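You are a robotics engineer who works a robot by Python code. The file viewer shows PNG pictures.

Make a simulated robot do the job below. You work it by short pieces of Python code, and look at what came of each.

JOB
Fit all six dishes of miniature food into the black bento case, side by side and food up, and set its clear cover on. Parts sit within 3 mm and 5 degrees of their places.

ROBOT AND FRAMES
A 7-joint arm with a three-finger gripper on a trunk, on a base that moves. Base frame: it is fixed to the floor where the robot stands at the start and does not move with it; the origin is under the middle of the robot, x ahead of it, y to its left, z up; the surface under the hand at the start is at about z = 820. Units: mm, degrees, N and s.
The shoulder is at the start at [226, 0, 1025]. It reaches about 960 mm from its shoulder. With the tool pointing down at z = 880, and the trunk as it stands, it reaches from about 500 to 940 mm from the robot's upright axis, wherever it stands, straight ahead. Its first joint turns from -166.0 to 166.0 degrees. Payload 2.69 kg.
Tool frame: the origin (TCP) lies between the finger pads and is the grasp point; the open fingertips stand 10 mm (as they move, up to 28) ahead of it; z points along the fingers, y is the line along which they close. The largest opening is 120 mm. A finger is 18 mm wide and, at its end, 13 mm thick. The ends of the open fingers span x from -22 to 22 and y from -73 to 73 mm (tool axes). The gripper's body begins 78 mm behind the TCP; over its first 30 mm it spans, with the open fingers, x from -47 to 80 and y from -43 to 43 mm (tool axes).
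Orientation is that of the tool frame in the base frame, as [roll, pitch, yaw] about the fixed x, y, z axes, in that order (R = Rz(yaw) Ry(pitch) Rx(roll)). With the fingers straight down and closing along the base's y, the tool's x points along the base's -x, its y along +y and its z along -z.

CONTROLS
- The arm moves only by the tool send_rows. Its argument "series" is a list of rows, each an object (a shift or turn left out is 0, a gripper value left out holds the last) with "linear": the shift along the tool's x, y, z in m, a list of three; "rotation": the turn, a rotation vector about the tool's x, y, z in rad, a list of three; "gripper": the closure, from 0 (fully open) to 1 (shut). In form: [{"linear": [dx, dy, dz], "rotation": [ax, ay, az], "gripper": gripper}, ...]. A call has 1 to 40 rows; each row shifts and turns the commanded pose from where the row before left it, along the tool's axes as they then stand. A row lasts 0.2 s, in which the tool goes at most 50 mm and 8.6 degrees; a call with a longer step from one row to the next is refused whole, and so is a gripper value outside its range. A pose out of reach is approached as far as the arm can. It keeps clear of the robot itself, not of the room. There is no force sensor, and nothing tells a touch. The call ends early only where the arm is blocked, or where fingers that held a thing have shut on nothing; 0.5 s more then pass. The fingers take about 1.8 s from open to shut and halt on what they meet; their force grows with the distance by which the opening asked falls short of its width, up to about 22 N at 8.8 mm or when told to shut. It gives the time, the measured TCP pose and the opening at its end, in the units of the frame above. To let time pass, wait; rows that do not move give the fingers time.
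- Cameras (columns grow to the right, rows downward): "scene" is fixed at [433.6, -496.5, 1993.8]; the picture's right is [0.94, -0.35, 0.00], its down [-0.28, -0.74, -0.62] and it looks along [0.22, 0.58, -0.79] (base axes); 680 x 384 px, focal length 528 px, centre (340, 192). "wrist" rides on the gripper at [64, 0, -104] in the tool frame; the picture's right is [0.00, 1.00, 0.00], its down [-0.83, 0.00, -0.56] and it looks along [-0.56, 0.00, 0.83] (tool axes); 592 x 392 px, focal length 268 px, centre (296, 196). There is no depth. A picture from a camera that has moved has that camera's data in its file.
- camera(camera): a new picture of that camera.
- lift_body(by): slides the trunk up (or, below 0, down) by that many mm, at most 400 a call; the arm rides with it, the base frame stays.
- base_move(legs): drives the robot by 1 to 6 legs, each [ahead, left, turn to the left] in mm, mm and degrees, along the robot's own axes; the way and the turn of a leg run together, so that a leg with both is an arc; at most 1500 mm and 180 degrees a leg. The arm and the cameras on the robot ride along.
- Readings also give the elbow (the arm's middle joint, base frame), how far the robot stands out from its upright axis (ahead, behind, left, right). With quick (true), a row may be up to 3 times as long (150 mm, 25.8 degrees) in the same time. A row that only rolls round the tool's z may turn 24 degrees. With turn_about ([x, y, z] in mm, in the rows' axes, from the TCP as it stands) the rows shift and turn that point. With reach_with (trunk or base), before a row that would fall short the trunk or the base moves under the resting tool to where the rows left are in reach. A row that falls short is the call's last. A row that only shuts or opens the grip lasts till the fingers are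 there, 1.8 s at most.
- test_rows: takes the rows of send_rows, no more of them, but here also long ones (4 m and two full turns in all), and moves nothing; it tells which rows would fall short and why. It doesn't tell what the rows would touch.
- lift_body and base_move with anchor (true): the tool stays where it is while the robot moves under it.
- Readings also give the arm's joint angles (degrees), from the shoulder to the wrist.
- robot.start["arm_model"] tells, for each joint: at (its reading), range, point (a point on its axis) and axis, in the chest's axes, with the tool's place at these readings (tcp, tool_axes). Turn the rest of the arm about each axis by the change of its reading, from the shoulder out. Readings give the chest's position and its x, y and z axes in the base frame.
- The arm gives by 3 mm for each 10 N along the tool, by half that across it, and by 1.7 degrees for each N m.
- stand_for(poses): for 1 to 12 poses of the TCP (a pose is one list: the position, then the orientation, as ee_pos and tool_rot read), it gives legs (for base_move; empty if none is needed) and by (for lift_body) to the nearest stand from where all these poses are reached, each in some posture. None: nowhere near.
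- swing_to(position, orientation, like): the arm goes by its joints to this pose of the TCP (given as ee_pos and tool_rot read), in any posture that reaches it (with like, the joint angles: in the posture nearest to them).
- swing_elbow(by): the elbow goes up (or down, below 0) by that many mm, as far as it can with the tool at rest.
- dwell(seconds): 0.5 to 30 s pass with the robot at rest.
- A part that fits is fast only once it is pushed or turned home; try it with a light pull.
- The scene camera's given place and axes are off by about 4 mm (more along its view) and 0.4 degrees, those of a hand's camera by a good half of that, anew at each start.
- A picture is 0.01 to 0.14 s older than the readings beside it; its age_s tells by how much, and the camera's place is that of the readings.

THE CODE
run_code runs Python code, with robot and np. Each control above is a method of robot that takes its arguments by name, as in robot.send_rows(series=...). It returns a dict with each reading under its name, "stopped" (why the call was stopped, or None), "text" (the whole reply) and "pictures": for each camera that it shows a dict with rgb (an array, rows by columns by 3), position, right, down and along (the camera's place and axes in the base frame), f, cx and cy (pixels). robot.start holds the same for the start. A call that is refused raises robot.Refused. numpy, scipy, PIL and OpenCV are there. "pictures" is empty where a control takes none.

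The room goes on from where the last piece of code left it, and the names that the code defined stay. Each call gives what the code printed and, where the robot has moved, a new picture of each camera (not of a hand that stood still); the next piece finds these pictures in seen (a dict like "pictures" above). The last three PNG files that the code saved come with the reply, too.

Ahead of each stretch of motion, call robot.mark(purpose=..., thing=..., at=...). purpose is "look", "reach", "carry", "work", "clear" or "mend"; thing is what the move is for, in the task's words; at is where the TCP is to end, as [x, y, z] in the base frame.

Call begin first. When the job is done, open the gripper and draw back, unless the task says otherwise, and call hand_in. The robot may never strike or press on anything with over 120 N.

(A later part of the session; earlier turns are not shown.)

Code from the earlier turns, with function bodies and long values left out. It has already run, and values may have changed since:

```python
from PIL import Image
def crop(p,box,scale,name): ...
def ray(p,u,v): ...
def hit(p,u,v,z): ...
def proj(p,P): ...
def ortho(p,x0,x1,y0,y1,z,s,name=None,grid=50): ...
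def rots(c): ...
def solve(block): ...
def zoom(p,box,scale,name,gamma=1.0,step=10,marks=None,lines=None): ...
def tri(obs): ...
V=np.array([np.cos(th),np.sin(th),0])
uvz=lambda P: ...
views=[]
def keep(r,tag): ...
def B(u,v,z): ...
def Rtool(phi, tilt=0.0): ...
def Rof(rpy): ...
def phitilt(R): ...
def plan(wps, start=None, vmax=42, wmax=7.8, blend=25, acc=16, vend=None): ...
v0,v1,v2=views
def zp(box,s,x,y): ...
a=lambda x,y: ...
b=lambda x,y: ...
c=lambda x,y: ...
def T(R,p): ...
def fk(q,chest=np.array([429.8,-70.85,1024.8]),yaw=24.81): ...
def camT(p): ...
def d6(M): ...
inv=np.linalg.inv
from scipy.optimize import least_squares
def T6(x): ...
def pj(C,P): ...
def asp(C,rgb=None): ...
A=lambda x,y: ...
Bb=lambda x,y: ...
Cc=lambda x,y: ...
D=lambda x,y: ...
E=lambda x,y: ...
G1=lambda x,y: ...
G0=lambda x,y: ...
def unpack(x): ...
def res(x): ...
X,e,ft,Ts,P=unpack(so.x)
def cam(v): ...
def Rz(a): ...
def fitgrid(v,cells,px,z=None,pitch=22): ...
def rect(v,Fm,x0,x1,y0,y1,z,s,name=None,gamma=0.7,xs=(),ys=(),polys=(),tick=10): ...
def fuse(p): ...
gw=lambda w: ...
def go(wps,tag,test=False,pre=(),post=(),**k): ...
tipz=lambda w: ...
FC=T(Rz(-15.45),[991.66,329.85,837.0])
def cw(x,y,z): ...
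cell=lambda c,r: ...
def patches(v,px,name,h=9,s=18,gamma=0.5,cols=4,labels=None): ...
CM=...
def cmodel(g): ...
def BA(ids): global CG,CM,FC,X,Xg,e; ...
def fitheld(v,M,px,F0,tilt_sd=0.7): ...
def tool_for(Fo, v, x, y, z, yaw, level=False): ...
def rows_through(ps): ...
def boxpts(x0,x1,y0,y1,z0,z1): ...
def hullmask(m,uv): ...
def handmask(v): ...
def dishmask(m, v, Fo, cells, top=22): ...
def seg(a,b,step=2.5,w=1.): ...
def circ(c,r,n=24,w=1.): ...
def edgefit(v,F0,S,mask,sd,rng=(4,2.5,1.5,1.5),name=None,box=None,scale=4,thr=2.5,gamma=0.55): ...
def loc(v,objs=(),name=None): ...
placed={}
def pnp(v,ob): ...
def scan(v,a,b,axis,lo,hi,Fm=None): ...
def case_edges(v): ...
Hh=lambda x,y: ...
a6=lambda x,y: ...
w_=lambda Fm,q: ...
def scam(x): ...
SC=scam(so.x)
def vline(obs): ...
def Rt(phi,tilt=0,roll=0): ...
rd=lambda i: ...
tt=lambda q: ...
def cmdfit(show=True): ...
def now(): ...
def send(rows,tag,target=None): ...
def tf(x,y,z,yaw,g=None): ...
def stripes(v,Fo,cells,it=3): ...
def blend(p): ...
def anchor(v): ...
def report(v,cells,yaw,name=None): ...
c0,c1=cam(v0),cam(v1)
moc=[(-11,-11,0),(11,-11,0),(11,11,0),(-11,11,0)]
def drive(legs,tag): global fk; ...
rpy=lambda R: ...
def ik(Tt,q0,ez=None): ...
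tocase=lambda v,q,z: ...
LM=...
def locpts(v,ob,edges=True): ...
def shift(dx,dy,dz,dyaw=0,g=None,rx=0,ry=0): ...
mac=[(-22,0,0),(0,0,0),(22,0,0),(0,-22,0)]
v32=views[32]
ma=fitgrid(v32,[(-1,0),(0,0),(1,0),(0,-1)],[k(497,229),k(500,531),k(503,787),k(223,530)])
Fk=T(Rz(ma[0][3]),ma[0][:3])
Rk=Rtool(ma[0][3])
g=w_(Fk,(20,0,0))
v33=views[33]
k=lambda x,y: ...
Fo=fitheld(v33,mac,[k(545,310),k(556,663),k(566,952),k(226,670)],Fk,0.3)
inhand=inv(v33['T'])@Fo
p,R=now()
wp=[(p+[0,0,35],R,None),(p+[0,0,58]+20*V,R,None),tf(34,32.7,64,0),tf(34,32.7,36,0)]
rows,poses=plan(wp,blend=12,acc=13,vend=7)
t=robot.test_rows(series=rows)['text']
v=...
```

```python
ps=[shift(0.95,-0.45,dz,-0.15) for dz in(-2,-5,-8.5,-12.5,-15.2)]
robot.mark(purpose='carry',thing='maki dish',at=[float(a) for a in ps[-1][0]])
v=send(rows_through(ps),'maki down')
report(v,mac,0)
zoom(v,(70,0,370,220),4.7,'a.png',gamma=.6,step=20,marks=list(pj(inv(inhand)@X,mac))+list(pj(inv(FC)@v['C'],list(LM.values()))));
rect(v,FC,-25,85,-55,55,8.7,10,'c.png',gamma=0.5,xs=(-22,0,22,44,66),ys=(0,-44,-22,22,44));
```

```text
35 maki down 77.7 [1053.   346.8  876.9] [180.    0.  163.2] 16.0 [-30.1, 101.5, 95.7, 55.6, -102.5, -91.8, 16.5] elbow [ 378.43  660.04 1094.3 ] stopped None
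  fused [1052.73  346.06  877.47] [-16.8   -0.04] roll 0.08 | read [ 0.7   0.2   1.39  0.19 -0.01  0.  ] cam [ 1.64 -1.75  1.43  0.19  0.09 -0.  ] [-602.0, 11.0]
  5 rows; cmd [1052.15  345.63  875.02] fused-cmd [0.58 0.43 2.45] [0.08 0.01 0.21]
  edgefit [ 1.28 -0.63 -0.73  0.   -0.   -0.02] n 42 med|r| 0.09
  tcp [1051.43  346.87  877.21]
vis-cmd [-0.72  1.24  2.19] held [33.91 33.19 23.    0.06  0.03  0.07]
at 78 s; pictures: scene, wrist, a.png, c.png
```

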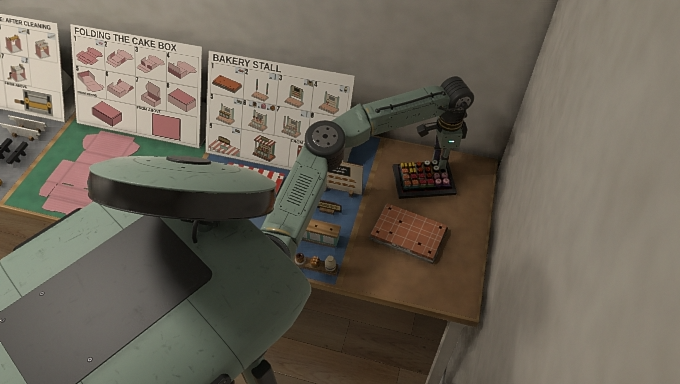

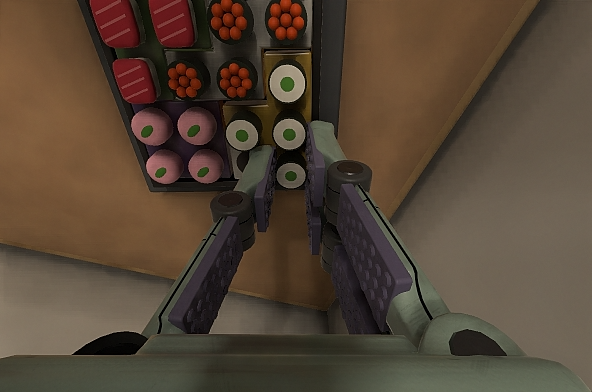

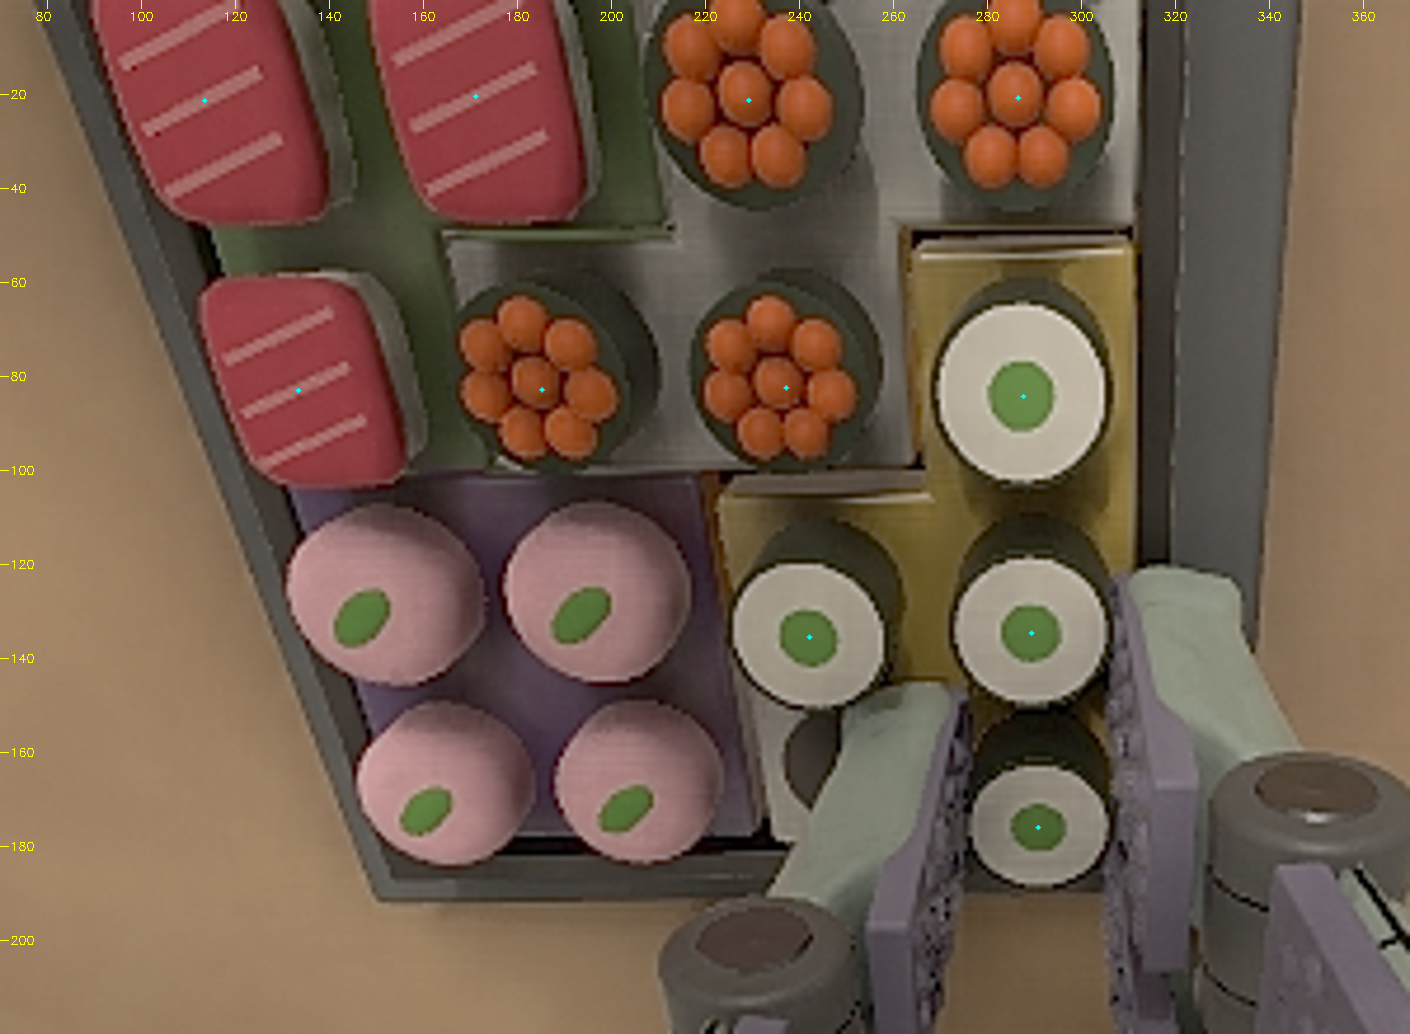

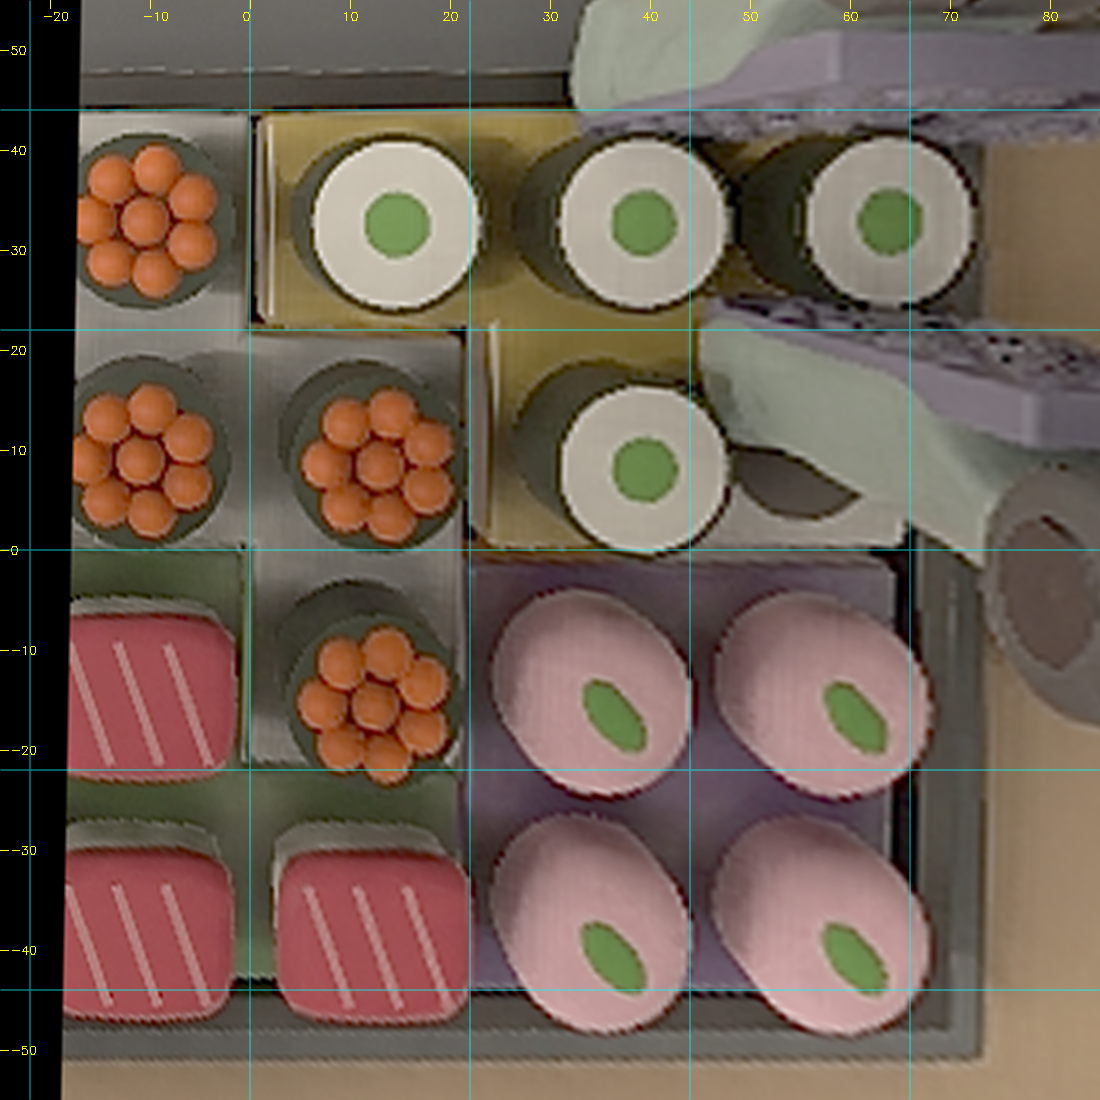

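```python
placed['maki']=(FC@T(Rz(0),[33.7,33.2,22]),mac)
p,R=now()
robot.mark(purpose='clear',thing='maki dish',at=[float(a) for a in p+[0,0,35]])
v=send([{'gripper':gw(27)}],'maki released')
zoom(v,(70,0,370,220),4.0,'c.png',gamma=.6,step=20,marks=list(pj(inv(inhand)@X,mac)));
cc=[]
for n,o in {'c1':[(c0,)+G0(403,78)[1:],(SC,209.0,230)],'c2':[(c0,)+G0(65,573)[1:],(SC,120+698/5,130+579/5)],'c3':[(c0,)+G0(393,791)[1:],(SC,120+781/5,130+425/5)],'c4':[(c0,)+G0(759,386)[1:],(SC,226.5,200.3),(c1,)+G1(514,119)[1:]]}.items():
    P,e_=tri(o);cc.append(P);print(n,P,e_)
cc=np.array(cc);print(cc.mean(0),[np.linalg.norm(cc[i]-cc[i-1]) for i in range(4)],np.degrees(np.arctan2(*(cc[1]-cc[0]+cc[2]-cc[3])[1::-1])))
def stretch(v,box,scale,name,lo=2,hi=98,**k):
    a=np.asarray(v['rgb']).astype(float);sub=a[box[1]:box[3],box[0]:box[2]].reshape(-1,3);l,h=np.percentile(sub,lo,0),np.percentile(sub,hi,0)
    zoom({'rgb':np.clip((a-l)/(h-l),0,1)*255},box,scale,name,**k)
stretch(v0,(185,45,340,205),7,'a.png',5,90)
zoom(views[28],(410,215,592,360),7,'b.png',gamma=.8);
```

```text
36 maki released 78.2 [1053.   346.7  876.8] [180.    0.  163.2] 27.5 [-30.1, 101.5, 95.7, 55.6, -102.5, -91.8, 16.5] elbow [ 378.43  660.04 1094.3 ] stopped None
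  fused [1052.77  346.    877.38] [-16.8   -0.04] roll 0.08 | read [ 0.67  0.1   1.49  0.19 -0.01  0.  ] cam [ 1.49 -1.81  1.62  0.19  0.08  0.  ] [-602.0, 11.0]
  1 rows; cmd [1052.15  345.63  875.02] fused-cmd [0.62 0.37 2.36] [0.08 0.   0.21]
c1 [379.15 354.38 847.05] [array([0.1, 0.4]), array([-0.1,  0.1])]
c2 [491.42 260.   848.78] [array([-0.1, -0.2]), array([ 0.1, -0.1])]
c3 [558.14 338.8  848.99] [array([-0.2, -0.3]), array([ 0.1, -0.2])]
c4 [443.84 434.24 847.41] [array([0.1, 0.3]), array([-0.1,  0.1]), array([0., 0.])]
[468.14 346.86 848.06] [np.float64(102.77904084318601), np.float64(146.67639825736052), np.float64(103.25008758477603), np.float64(148.9165018361925)] -39.957216806118865
at 78 s; pictures: scene, wrist, c.png, a.png, b.png
```

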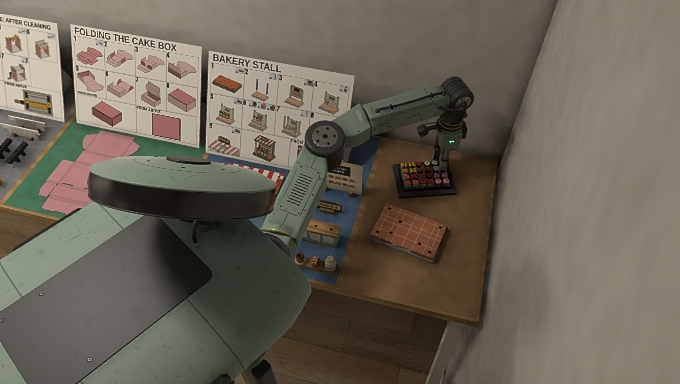

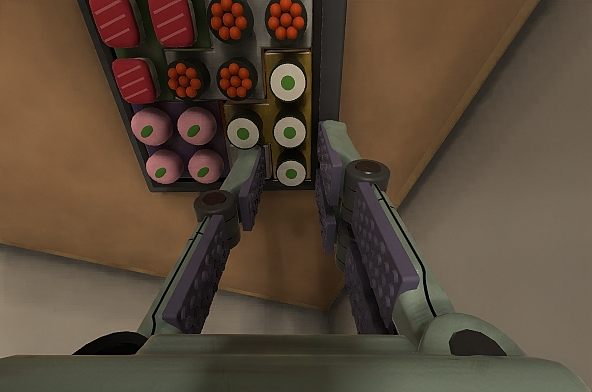

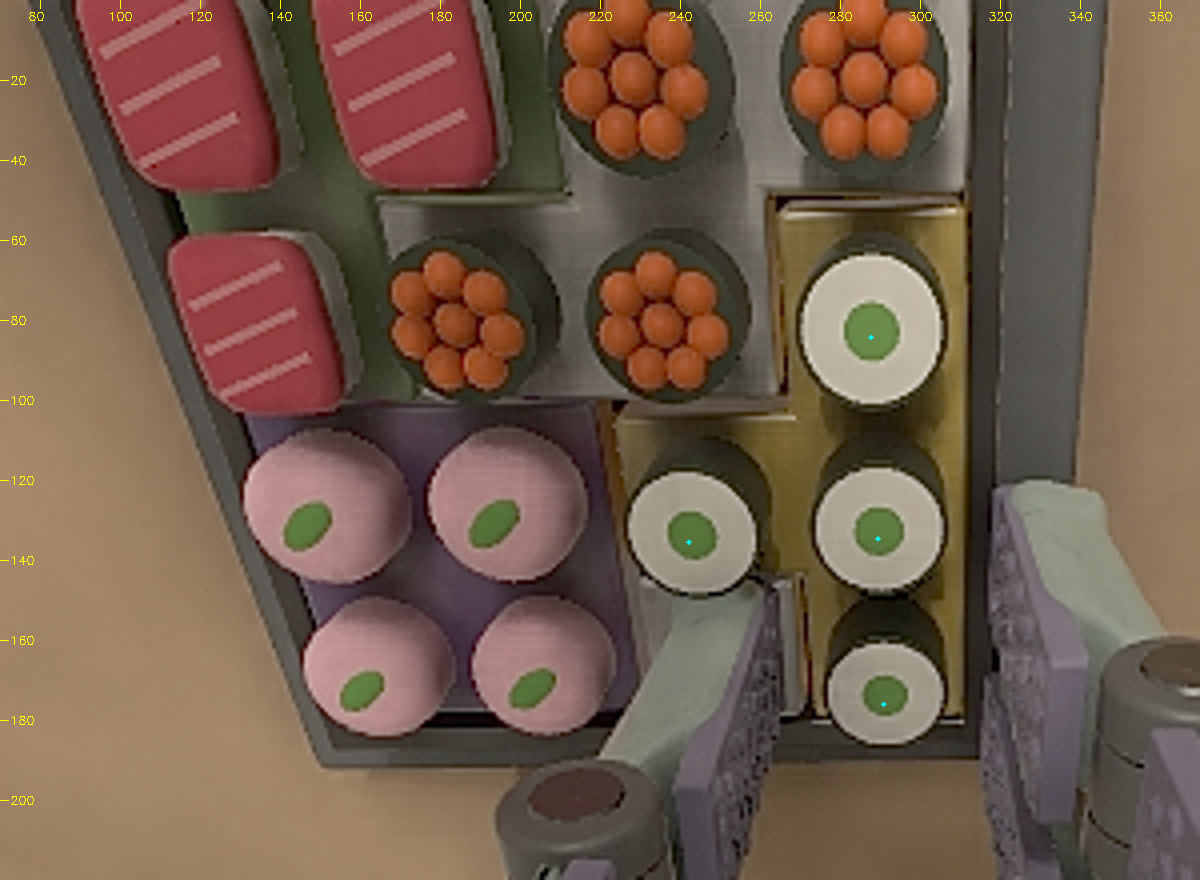

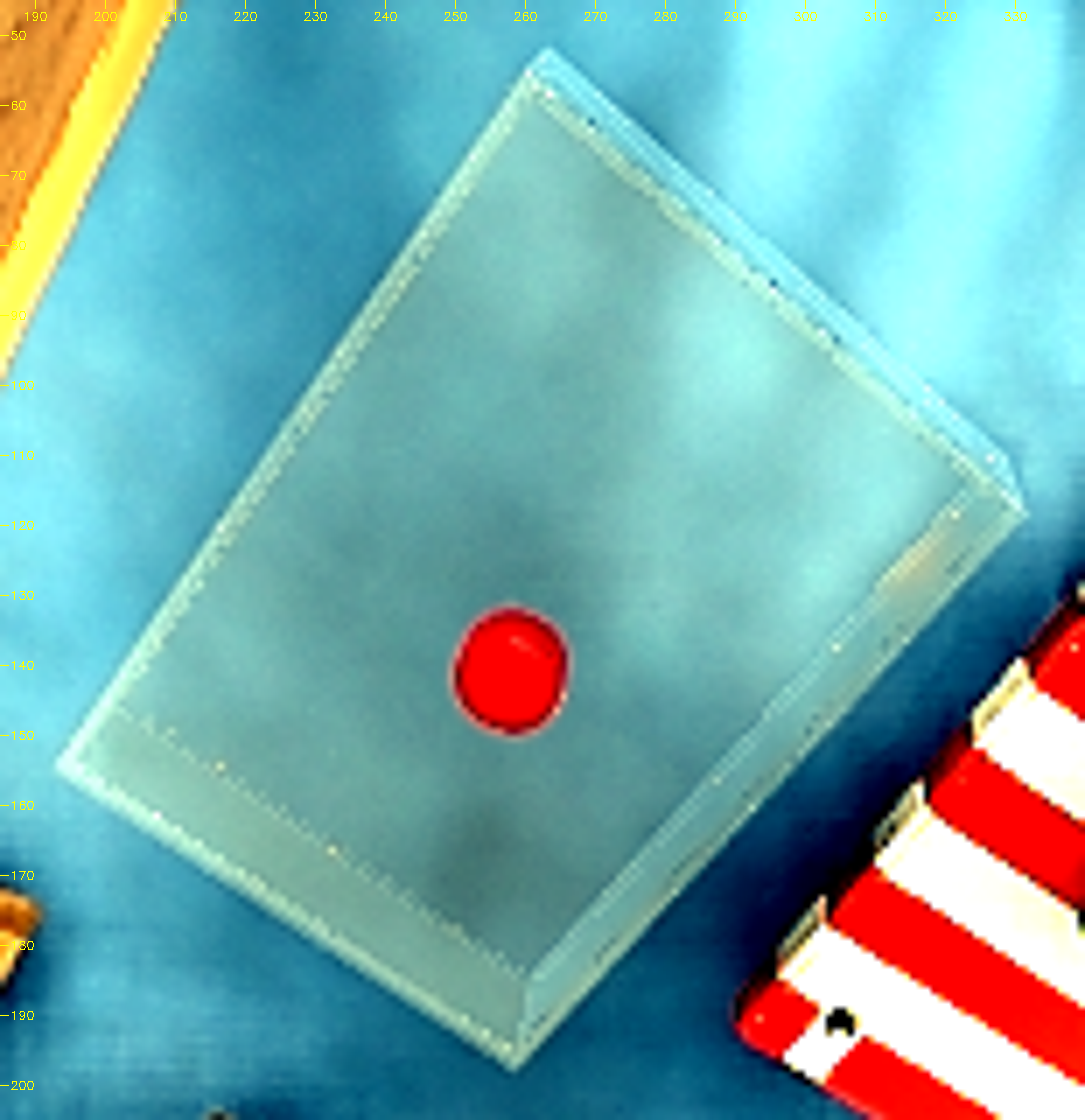

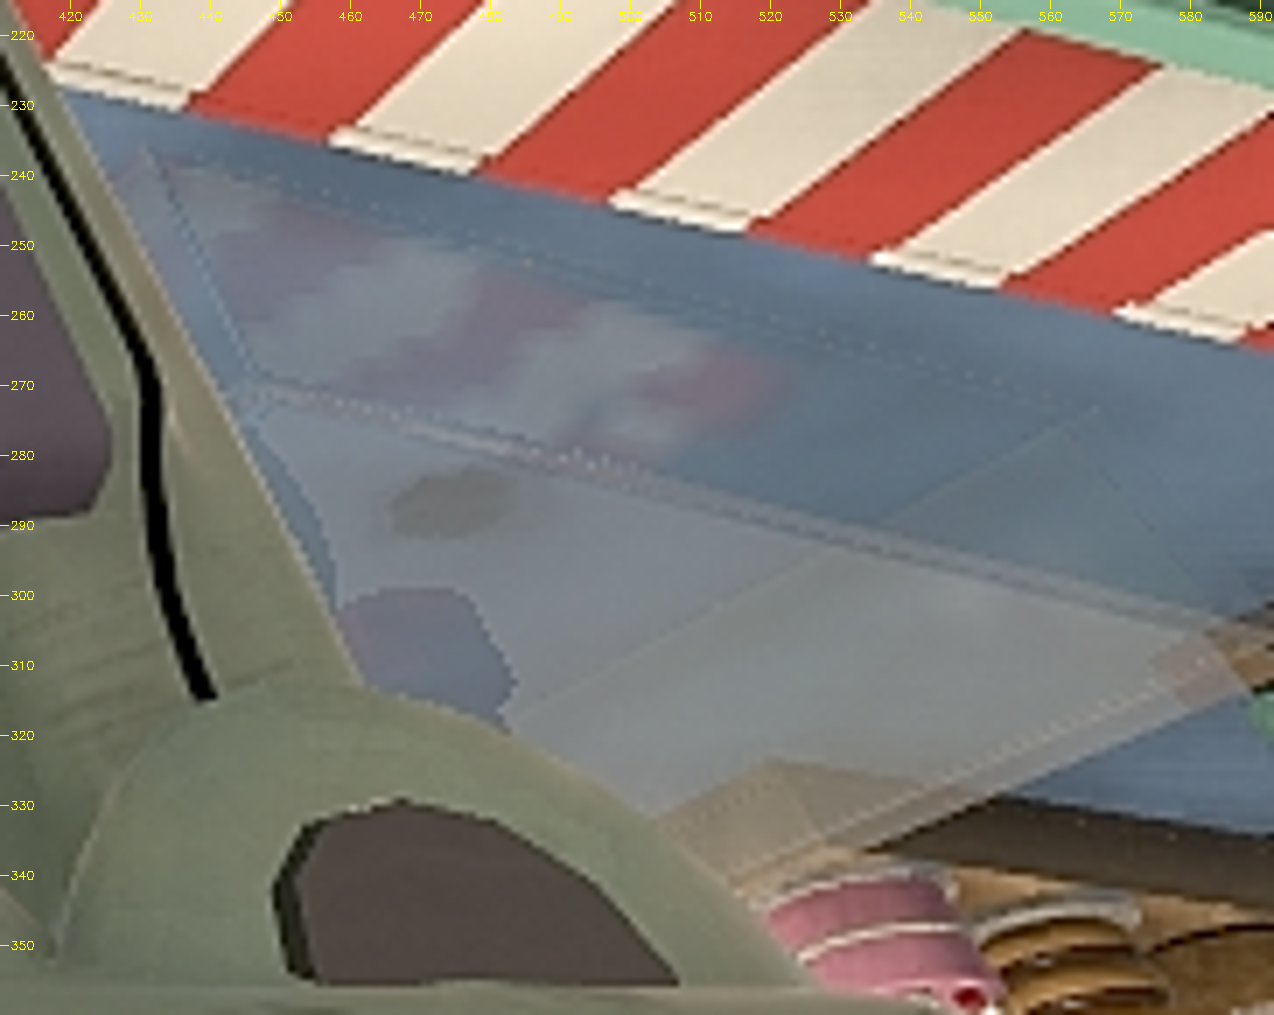

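```python
Fv=T(Rz(-40),[468.3,346.8,850]);p,R=now();Rv=Rtool(50);g=Fv[:3,3]+[0,0,65]
wp=[(p+[0,0,45],R,None),(B(505,665,945),Rtool(15),gw(36)),(g+[0,0,25],Rv,gw(36)),(g,Rv,gw(36))]
rows,poses=plan(wp,blend=18,acc=14,vend=9)
for (p_,R_),r_ in zip(poses,rows):print(uvz(p_),np.array(phitilt(R_)))
print(robot.test_rows(series=plan(wp+[(g-[0,0,37],Rv,None)],blend=18,acc=14,vend=9)[0])['text'])
```

```text
[652.13 895.11 884.74] [-17.01  -0.01]
[651.79 894.58 907.78] [-16.94  -0.01]
[638.31 873.5  922.37] [-14.    -0.01]
[616.02 838.64 926.15] [-9.15 -0.01]
[593.73 803.78 929.94] [-4.3  -0.01]
[571.44 768.91 933.72] [ 0.54 -0.  ]
[549.15 734.05 937.5 ] [ 5.39 -0.  ]
[526.86 699.19 941.29] [10.24 -0.  ]
[502.5  666.94 944.54] [15.02 -0.  ]
[464.81 651.5  944.39] [19.3  0. ]
[425.38 638.26 943.78] [23.51  0.  ]
[385.95 625.02 943.18] [27.72  0.  ]
[346.52 611.78 942.58] [31.94  0.  ]
[307.09 598.54 941.98] [36.15  0.  ]
[267.66 585.29 941.38] [40.37  0.  ]
[228.23 572.05 940.77] [44.58  0.  ]
[196.97 561.55 940.3 ] [47.92  0.  ]
[180.39 555.98 933.46] [49.7  0. ]
[177.54 555.03 921.25] [50.  0.]
[177.54 555.03 915.  ] [50.  0.]
would fall short: row 17, 18 (row 17: the arm would meet the robot's body; short by 32.0 mm and 3.0 degrees; another posture of the arm reaches the last pose; with reach_with the robot looks for a place from which the rows are in reach)
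at 78 s; pictures: scene, wrist
```

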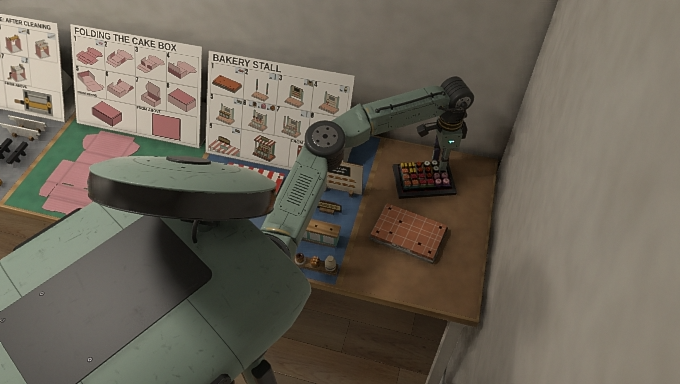

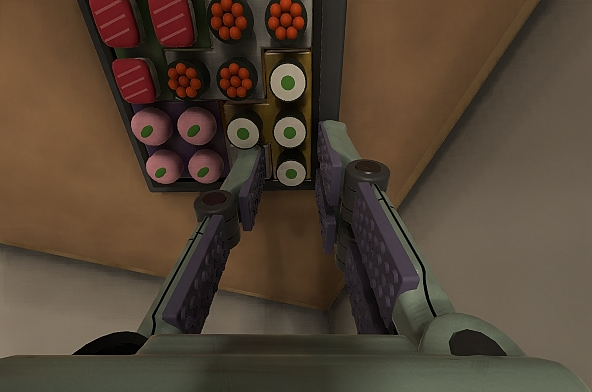

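```python
st=[uvz(hit(cam(views[32]),*q,0)) for q in[(256,242),(311,223),(335,262),(286,279)]];print('stool feet',st,[np.linalg.norm(q[:2]-[345,58]) for q in st])
if min(np.linalg.norm(q[:2]-[345,58]) for q in st)>400:
    robot.mark(purpose='reach',thing='clear cover',at=[468.3,346.8,880])
    v=go([(p+[0,0,45],R,None),(B(505,650,947),Rtool(10),gw(36))],'leaving case',blend=18,acc=14,vend=18)
    v=drive([[-16,-120,23.5]],'turned')
    wp=[(g+[0,0,25],Rv,None),(g,Rv,None)]
    t=robot.test_rows(series=plan(wp+[(g-[0,0,37],Rv,None)],blend=18,acc=14,vend=9)[0])['text'];print(t)
    if t.startswith('every'):
        v=go(wp,'above cover',blend=18,acc=14,vend=9)
        zoom(v,(120,20,470,260),4,'a.png',gamma=.8,step=20,marks=pj(inv(Fv)@v['C'],list(boxpts(-73.7,73.7,-51.6,51.6,-31,0))+[(0,0,13)]));
```

```text
stool feet [array([ 333.06, -355.07,    0.  ]), array([ 616.77, -261.2 ,    0.  ]), array([ 723.45, -541.15,    0.  ]), array([ 447.1 , -650.13,    0.  ])] [np.float64(413.2407801890183), np.float64(419.2243325743354), np.float64(708.6610022104766), np.float64(715.4533862466169)]
37 leaving case 80.8 [786.3 235.8 947. ] [ 179.8    0.6 -169.9] 36.0 [-71.2, 108.0, 73.4, 122.8, -113.5, -93.3, -40.2] elbow [ 148.29  583.01 1146.4 ] stopped None
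  fused [786.95 234.   947.43] [10.08  0.52] roll 0.29 | read [ 1.1   1.78  0.74  0.1  -0.1  -0.03] cam [ 1.48 -1.39  0.38 -0.02  0.01  0.  ] [-602.0, 11.0]
  11 rows; cmd [789.57 232.62 947.  ] fused-cmd [-2.62  1.38  0.43] [ 0.37 -0.46  0.08]
time_s: 82.7
ee_pos: [689.3, 317.8, 948.1]
tool_rot: [179.7, 0.4, -146.5]
gripper_width: 36.0
joint angles: [-71.1, 108.0, 73.4, 122.7, -113.6, -93.4, -40.1]
elbow: [326.3, 327.7, 1146.9]
trunk travel left (down, up): [-603.0, 11.0]
robot x, y, heading: [312.0, -156.3, 48.6]
stands out: [651.0, 306.0, 382.0, 306.0]
chest position: [397.9, -61.6, 1026.0]
chest axes: [[0.6668, 0.7452, -0.0001], [-0.7452, 0.6668, 0.0003], [0.0003, -0.0001, 1.0]]
38 turned 82.7 [689.3 317.8 948.1] [ 179.7    0.4 -146.5] 36.0 [-71.1, 108.0, 73.4, 122.7, -113.6, -93.4, -40.1] elbow [  73.44  456.58 1146.9 ] stopped None
  fused [688.95 316.69 948.12] [33.38  0.4 ] roll 0.24 | read [-1.32  0.65  0.9  -0.04 -0.01 -0.19] cam [-0.38 -0.64  1.85  0.08 -0.02 -0.08] [-603.0, 11.0]
every row is in reach
39 above cover 85.2 [466.4 346.3 913.9] [-179.8    0.4 -130.3] 36.0 [-109.8, 100.6, 72.2, 132.5, -109.9, -95.3, -26.9] elbow [  17.99  233.35 1103.  ] stopped None
  fused [467.6  345.59 915.24] [49.71  0.3 ] roll -0.11 | read [ 0.6   1.94  1.46  0.06 -0.16  0.04] cam [ 0.63  0.38 -0.54 -0.1  -0.06  0.04] [-603.0, 11.0]
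  10 rows; cmd [468.3 346.8 915. ] fused-cmd [-0.7  -1.21  0.24] [ 0.15 -0.28 -0.29]
at 85 s; pictures: scene, wrist, a.png
```

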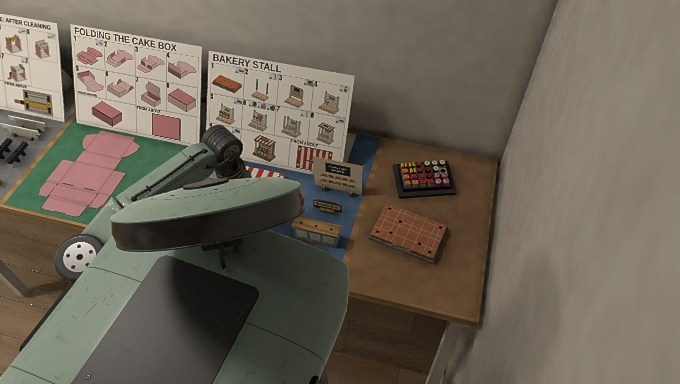

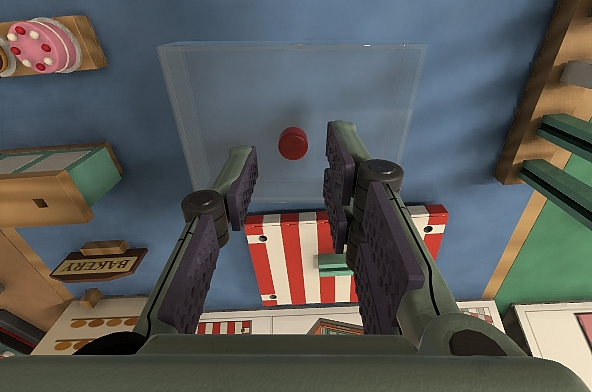

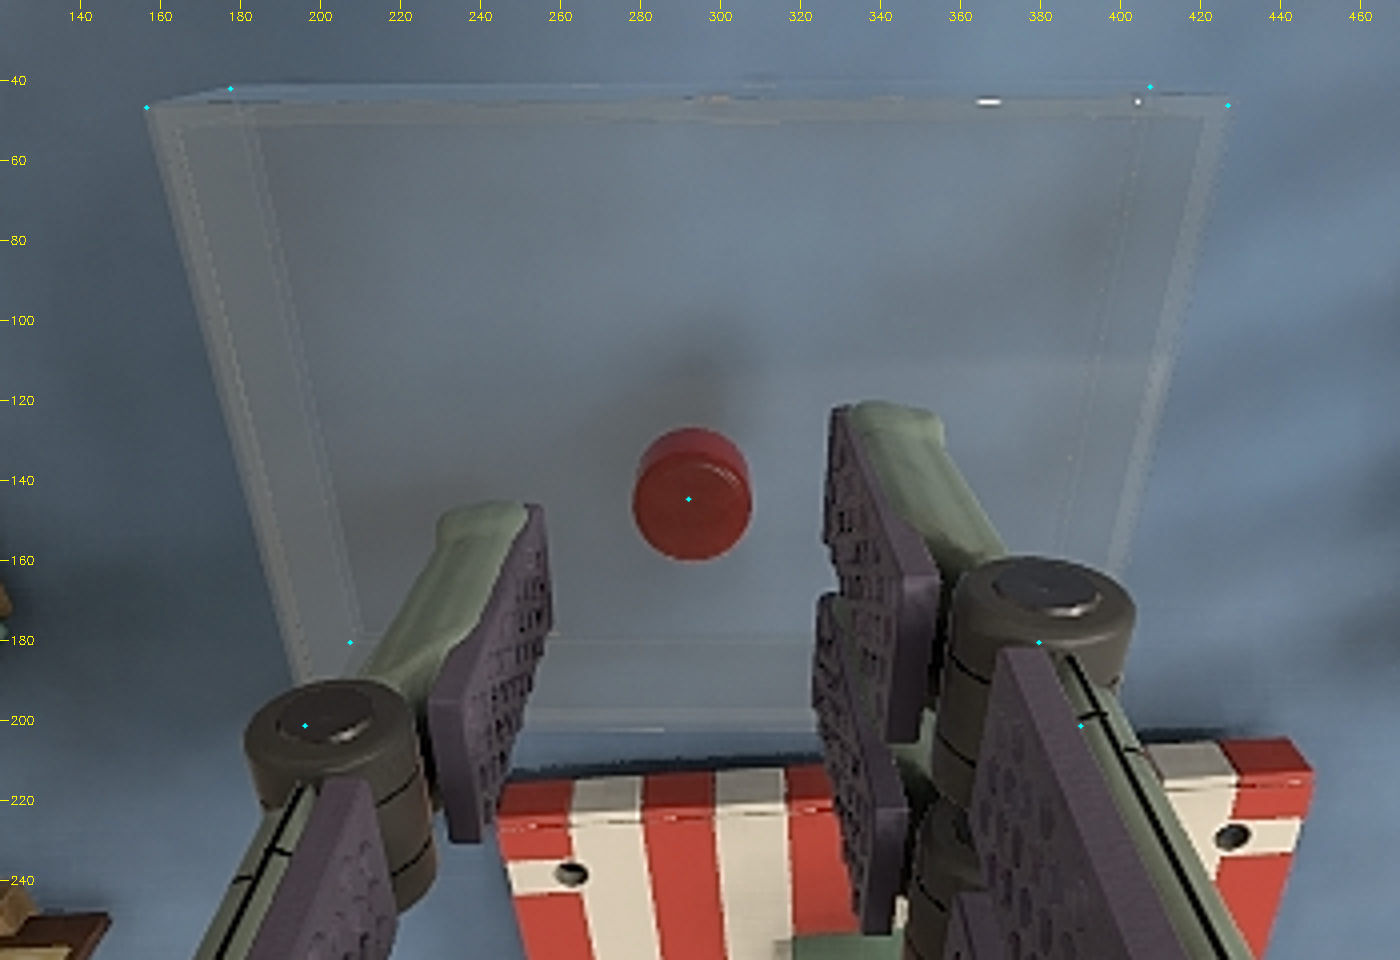

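```python
v39=views[39];anchor(v39);k=lambda x,y:zp((120,20),4,x,y);k0=lambda x,y:zp((185,45),7,x,y)
def rs(x):
    Fq=T(Rz(x[3]),x[:3]);a,b,h,kh,kr=x[4:9];C=inv(Fq)@v39['C'];C0=inv(Fq@T(np.eye(3),x[9:12]))@v0['C'];r=[]
    for P,q in[((a,-b,0),(147,101)),((-a,-b,0),(1234,96)),((a,-b,-h),(234,85)),((0,0,kh),(693,506))]:r+=list(pj(C,P)-k(*q))
    r+=[pj(C,(0,b,0))[1]-k(0,731)[1],pj(C,(0,b,-h))[1]-k(0,642)[1],pj(C,(0,-kr,0))[1]-k(0,427)[1],pj(C,(0,kr,kh))[1]-k(0,561)[1],(pj(C,(-kr,0,kh-1))-pj(C,(kr,0,kh-1)))[0]-120/4]
    for P,q in[((-a,-b,0),(527,77)),((a,-b,0),(55,766)),((a,b,0),(513,1072)),((-a,b,0),(1028,512)),((-a,-b,-h),(548,46)),((-a,b,-h),(1008,455)),((0,0,kh),(510,683))]:r+=list(pj(C0,P)-k0(*q))
    return np.r_[np.array(r)/.35,x[9:12]/1,(x[2]-h-819.3)/1]
so=least_squares(rs,[468.3,346.8,850,-40,73.7,51.6,31,13,9,0,0,0]);print(so.x,so.fun*.35)
Fv=T(Rz(so.x[3]),so.x[:3]);CV=so.x[4:9]
im=rect(v39,Fv,-85,85,-60,60,0,8,None,gamma=1).astype(float);Image.fromarray(np.clip((im-70)*3.2,0,255).astype('uint8')).save('a.png')
for i in (37,38):
    vv=dict(views[i]);zoom(vv,(0,0,592,392),2.2,'bc'[i-37]+'.png',gamma=.7,step=50)
```

```text
[467.45 346.66 852.75 -39.81  72.94  51.78  33.2   15.13   8.65  -0.67   0.21  -0.92] [-0.49  0.9   0.45  0.57  0.38 -0.05 -0.27  0.54  0.34 -0.   -2.47 -0.08 -1.12 -0.4  -0.79 -0.37 -0.08  0.88 -0.26 -0.03  0.83 -0.1   0.18 -0.03  0.74  0.13
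 -0.41 -0.23  0.07 -0.32  0.09]
at 85 s; pictures: a.png, b.png, c.png
```

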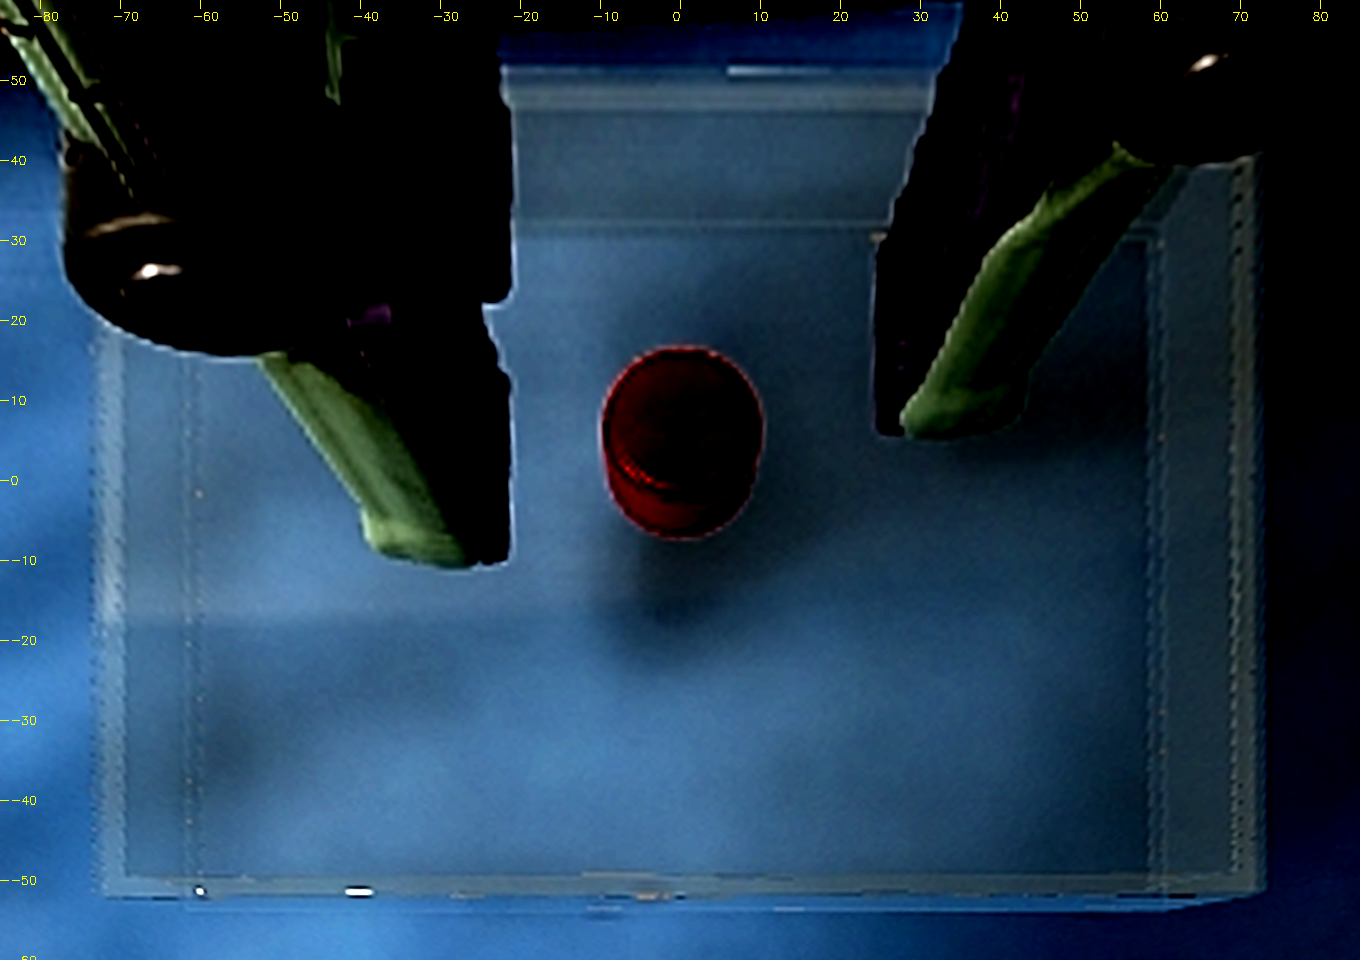

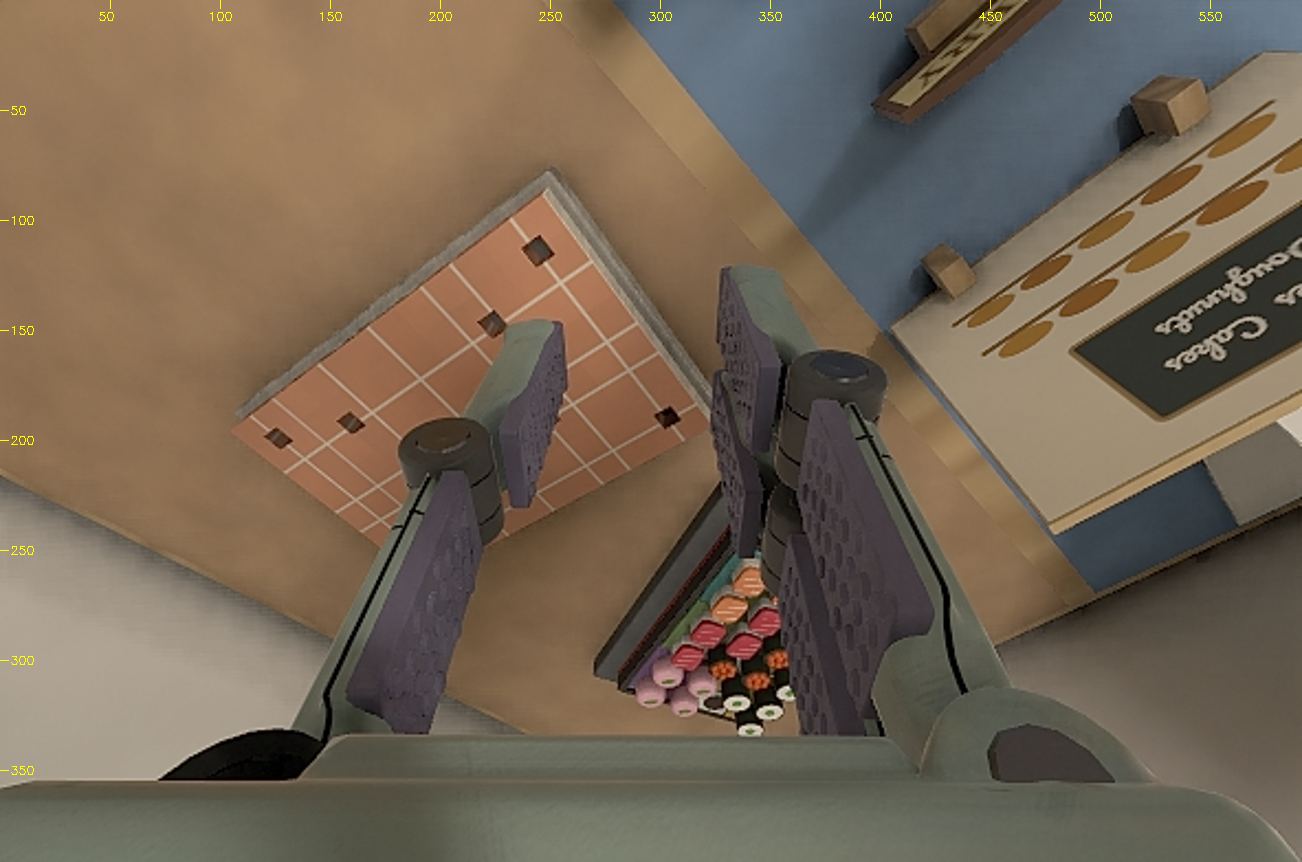

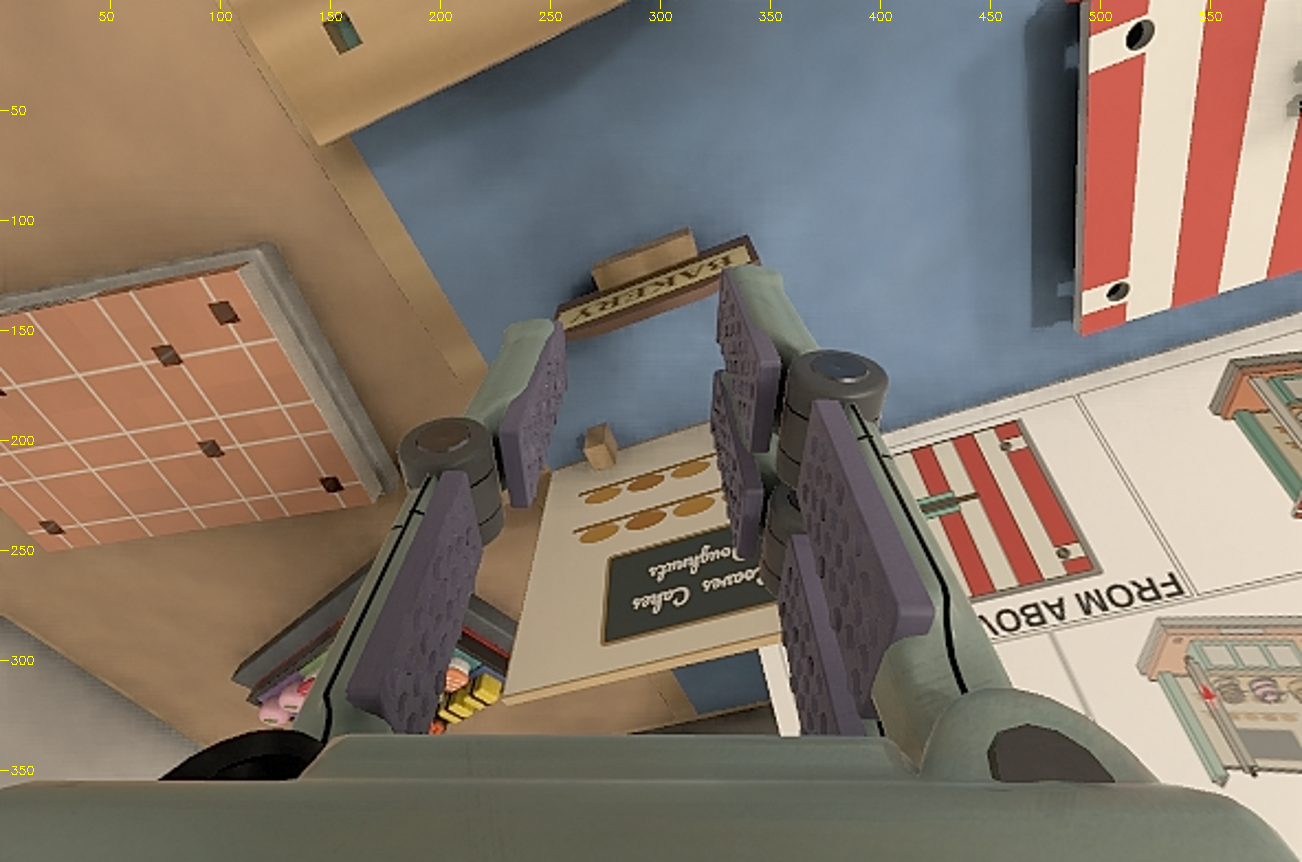

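```python
print('counter top',tri([(cam(views[38]),318/2.2,147/2.2),(c0,441/2.3,646/2.3)]),tri([(cam(v39),40.5,203),(c0,483/2.3,549/2.3)]))
Rv=Rtool(so.x[3]+90);g=w_(Fv,(0.3,0.3,0));g[2]=883.3
robot.mark(purpose='reach',thing='clear cover',at=[float(a) for a in g])
v=go([(g+[0,0,14],Rv,None),(g,Rv,None)],'grip cover',vmax=16,acc=10,vend=6,blend=4,post=[{},{'gripper':gw(7)}])
zoom(v,(100,20,490,280),3.6,'a.png',gamma=.8,step=20,marks=pj(inv(Fv)@v['C'],list(boxpts(-CV[0],CV[0],-CV[1],CV[1],-CV[2],0))+[(0,0,CV[3])]));
im=rect(v,Fv,-85,85,-60,60,0,8,None,gamma=1).astype(float);Image.fromarray(np.clip((im-50)*2.8,0,255).astype('uint8')).save('b.png')
```

```text
counter top (array([703.21, 222.83, 876.76]), [array([-0.5, -0.4]), array([0.2, 0. ])]) (array([605.76, 270.42, 882.5 ]), [array([ 1.3, -0.1]), array([-0.3,  0.3])])
40 grip cover 87.0 [467.2 347.6 882.6] [ 179.8   -0.4 -129.7] 17.1 [-109.3, 98.6, 76.8, 133.7, -105.4, -93.8, -27.9] elbow [  10.67  232.39 1086.7 ] stopped None
  fused [466.93 347.56 884.  ] [50.22 -0.38] roll 0.14 | read [ 0.13  0.52  1.68 -0.08  0.04 -0.08] cam [ 0.87  1.62 -0.24 -0.02  0.04  0.03] [-603.0, 11.0]
  6 rows; cmd [467.87 346.7  883.3 ] fused-cmd [-0.94  0.86  0.7 ] [-0.2   0.35  0.03]
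at 87 s; pictures: scene, wrist, a.png, b.png
```

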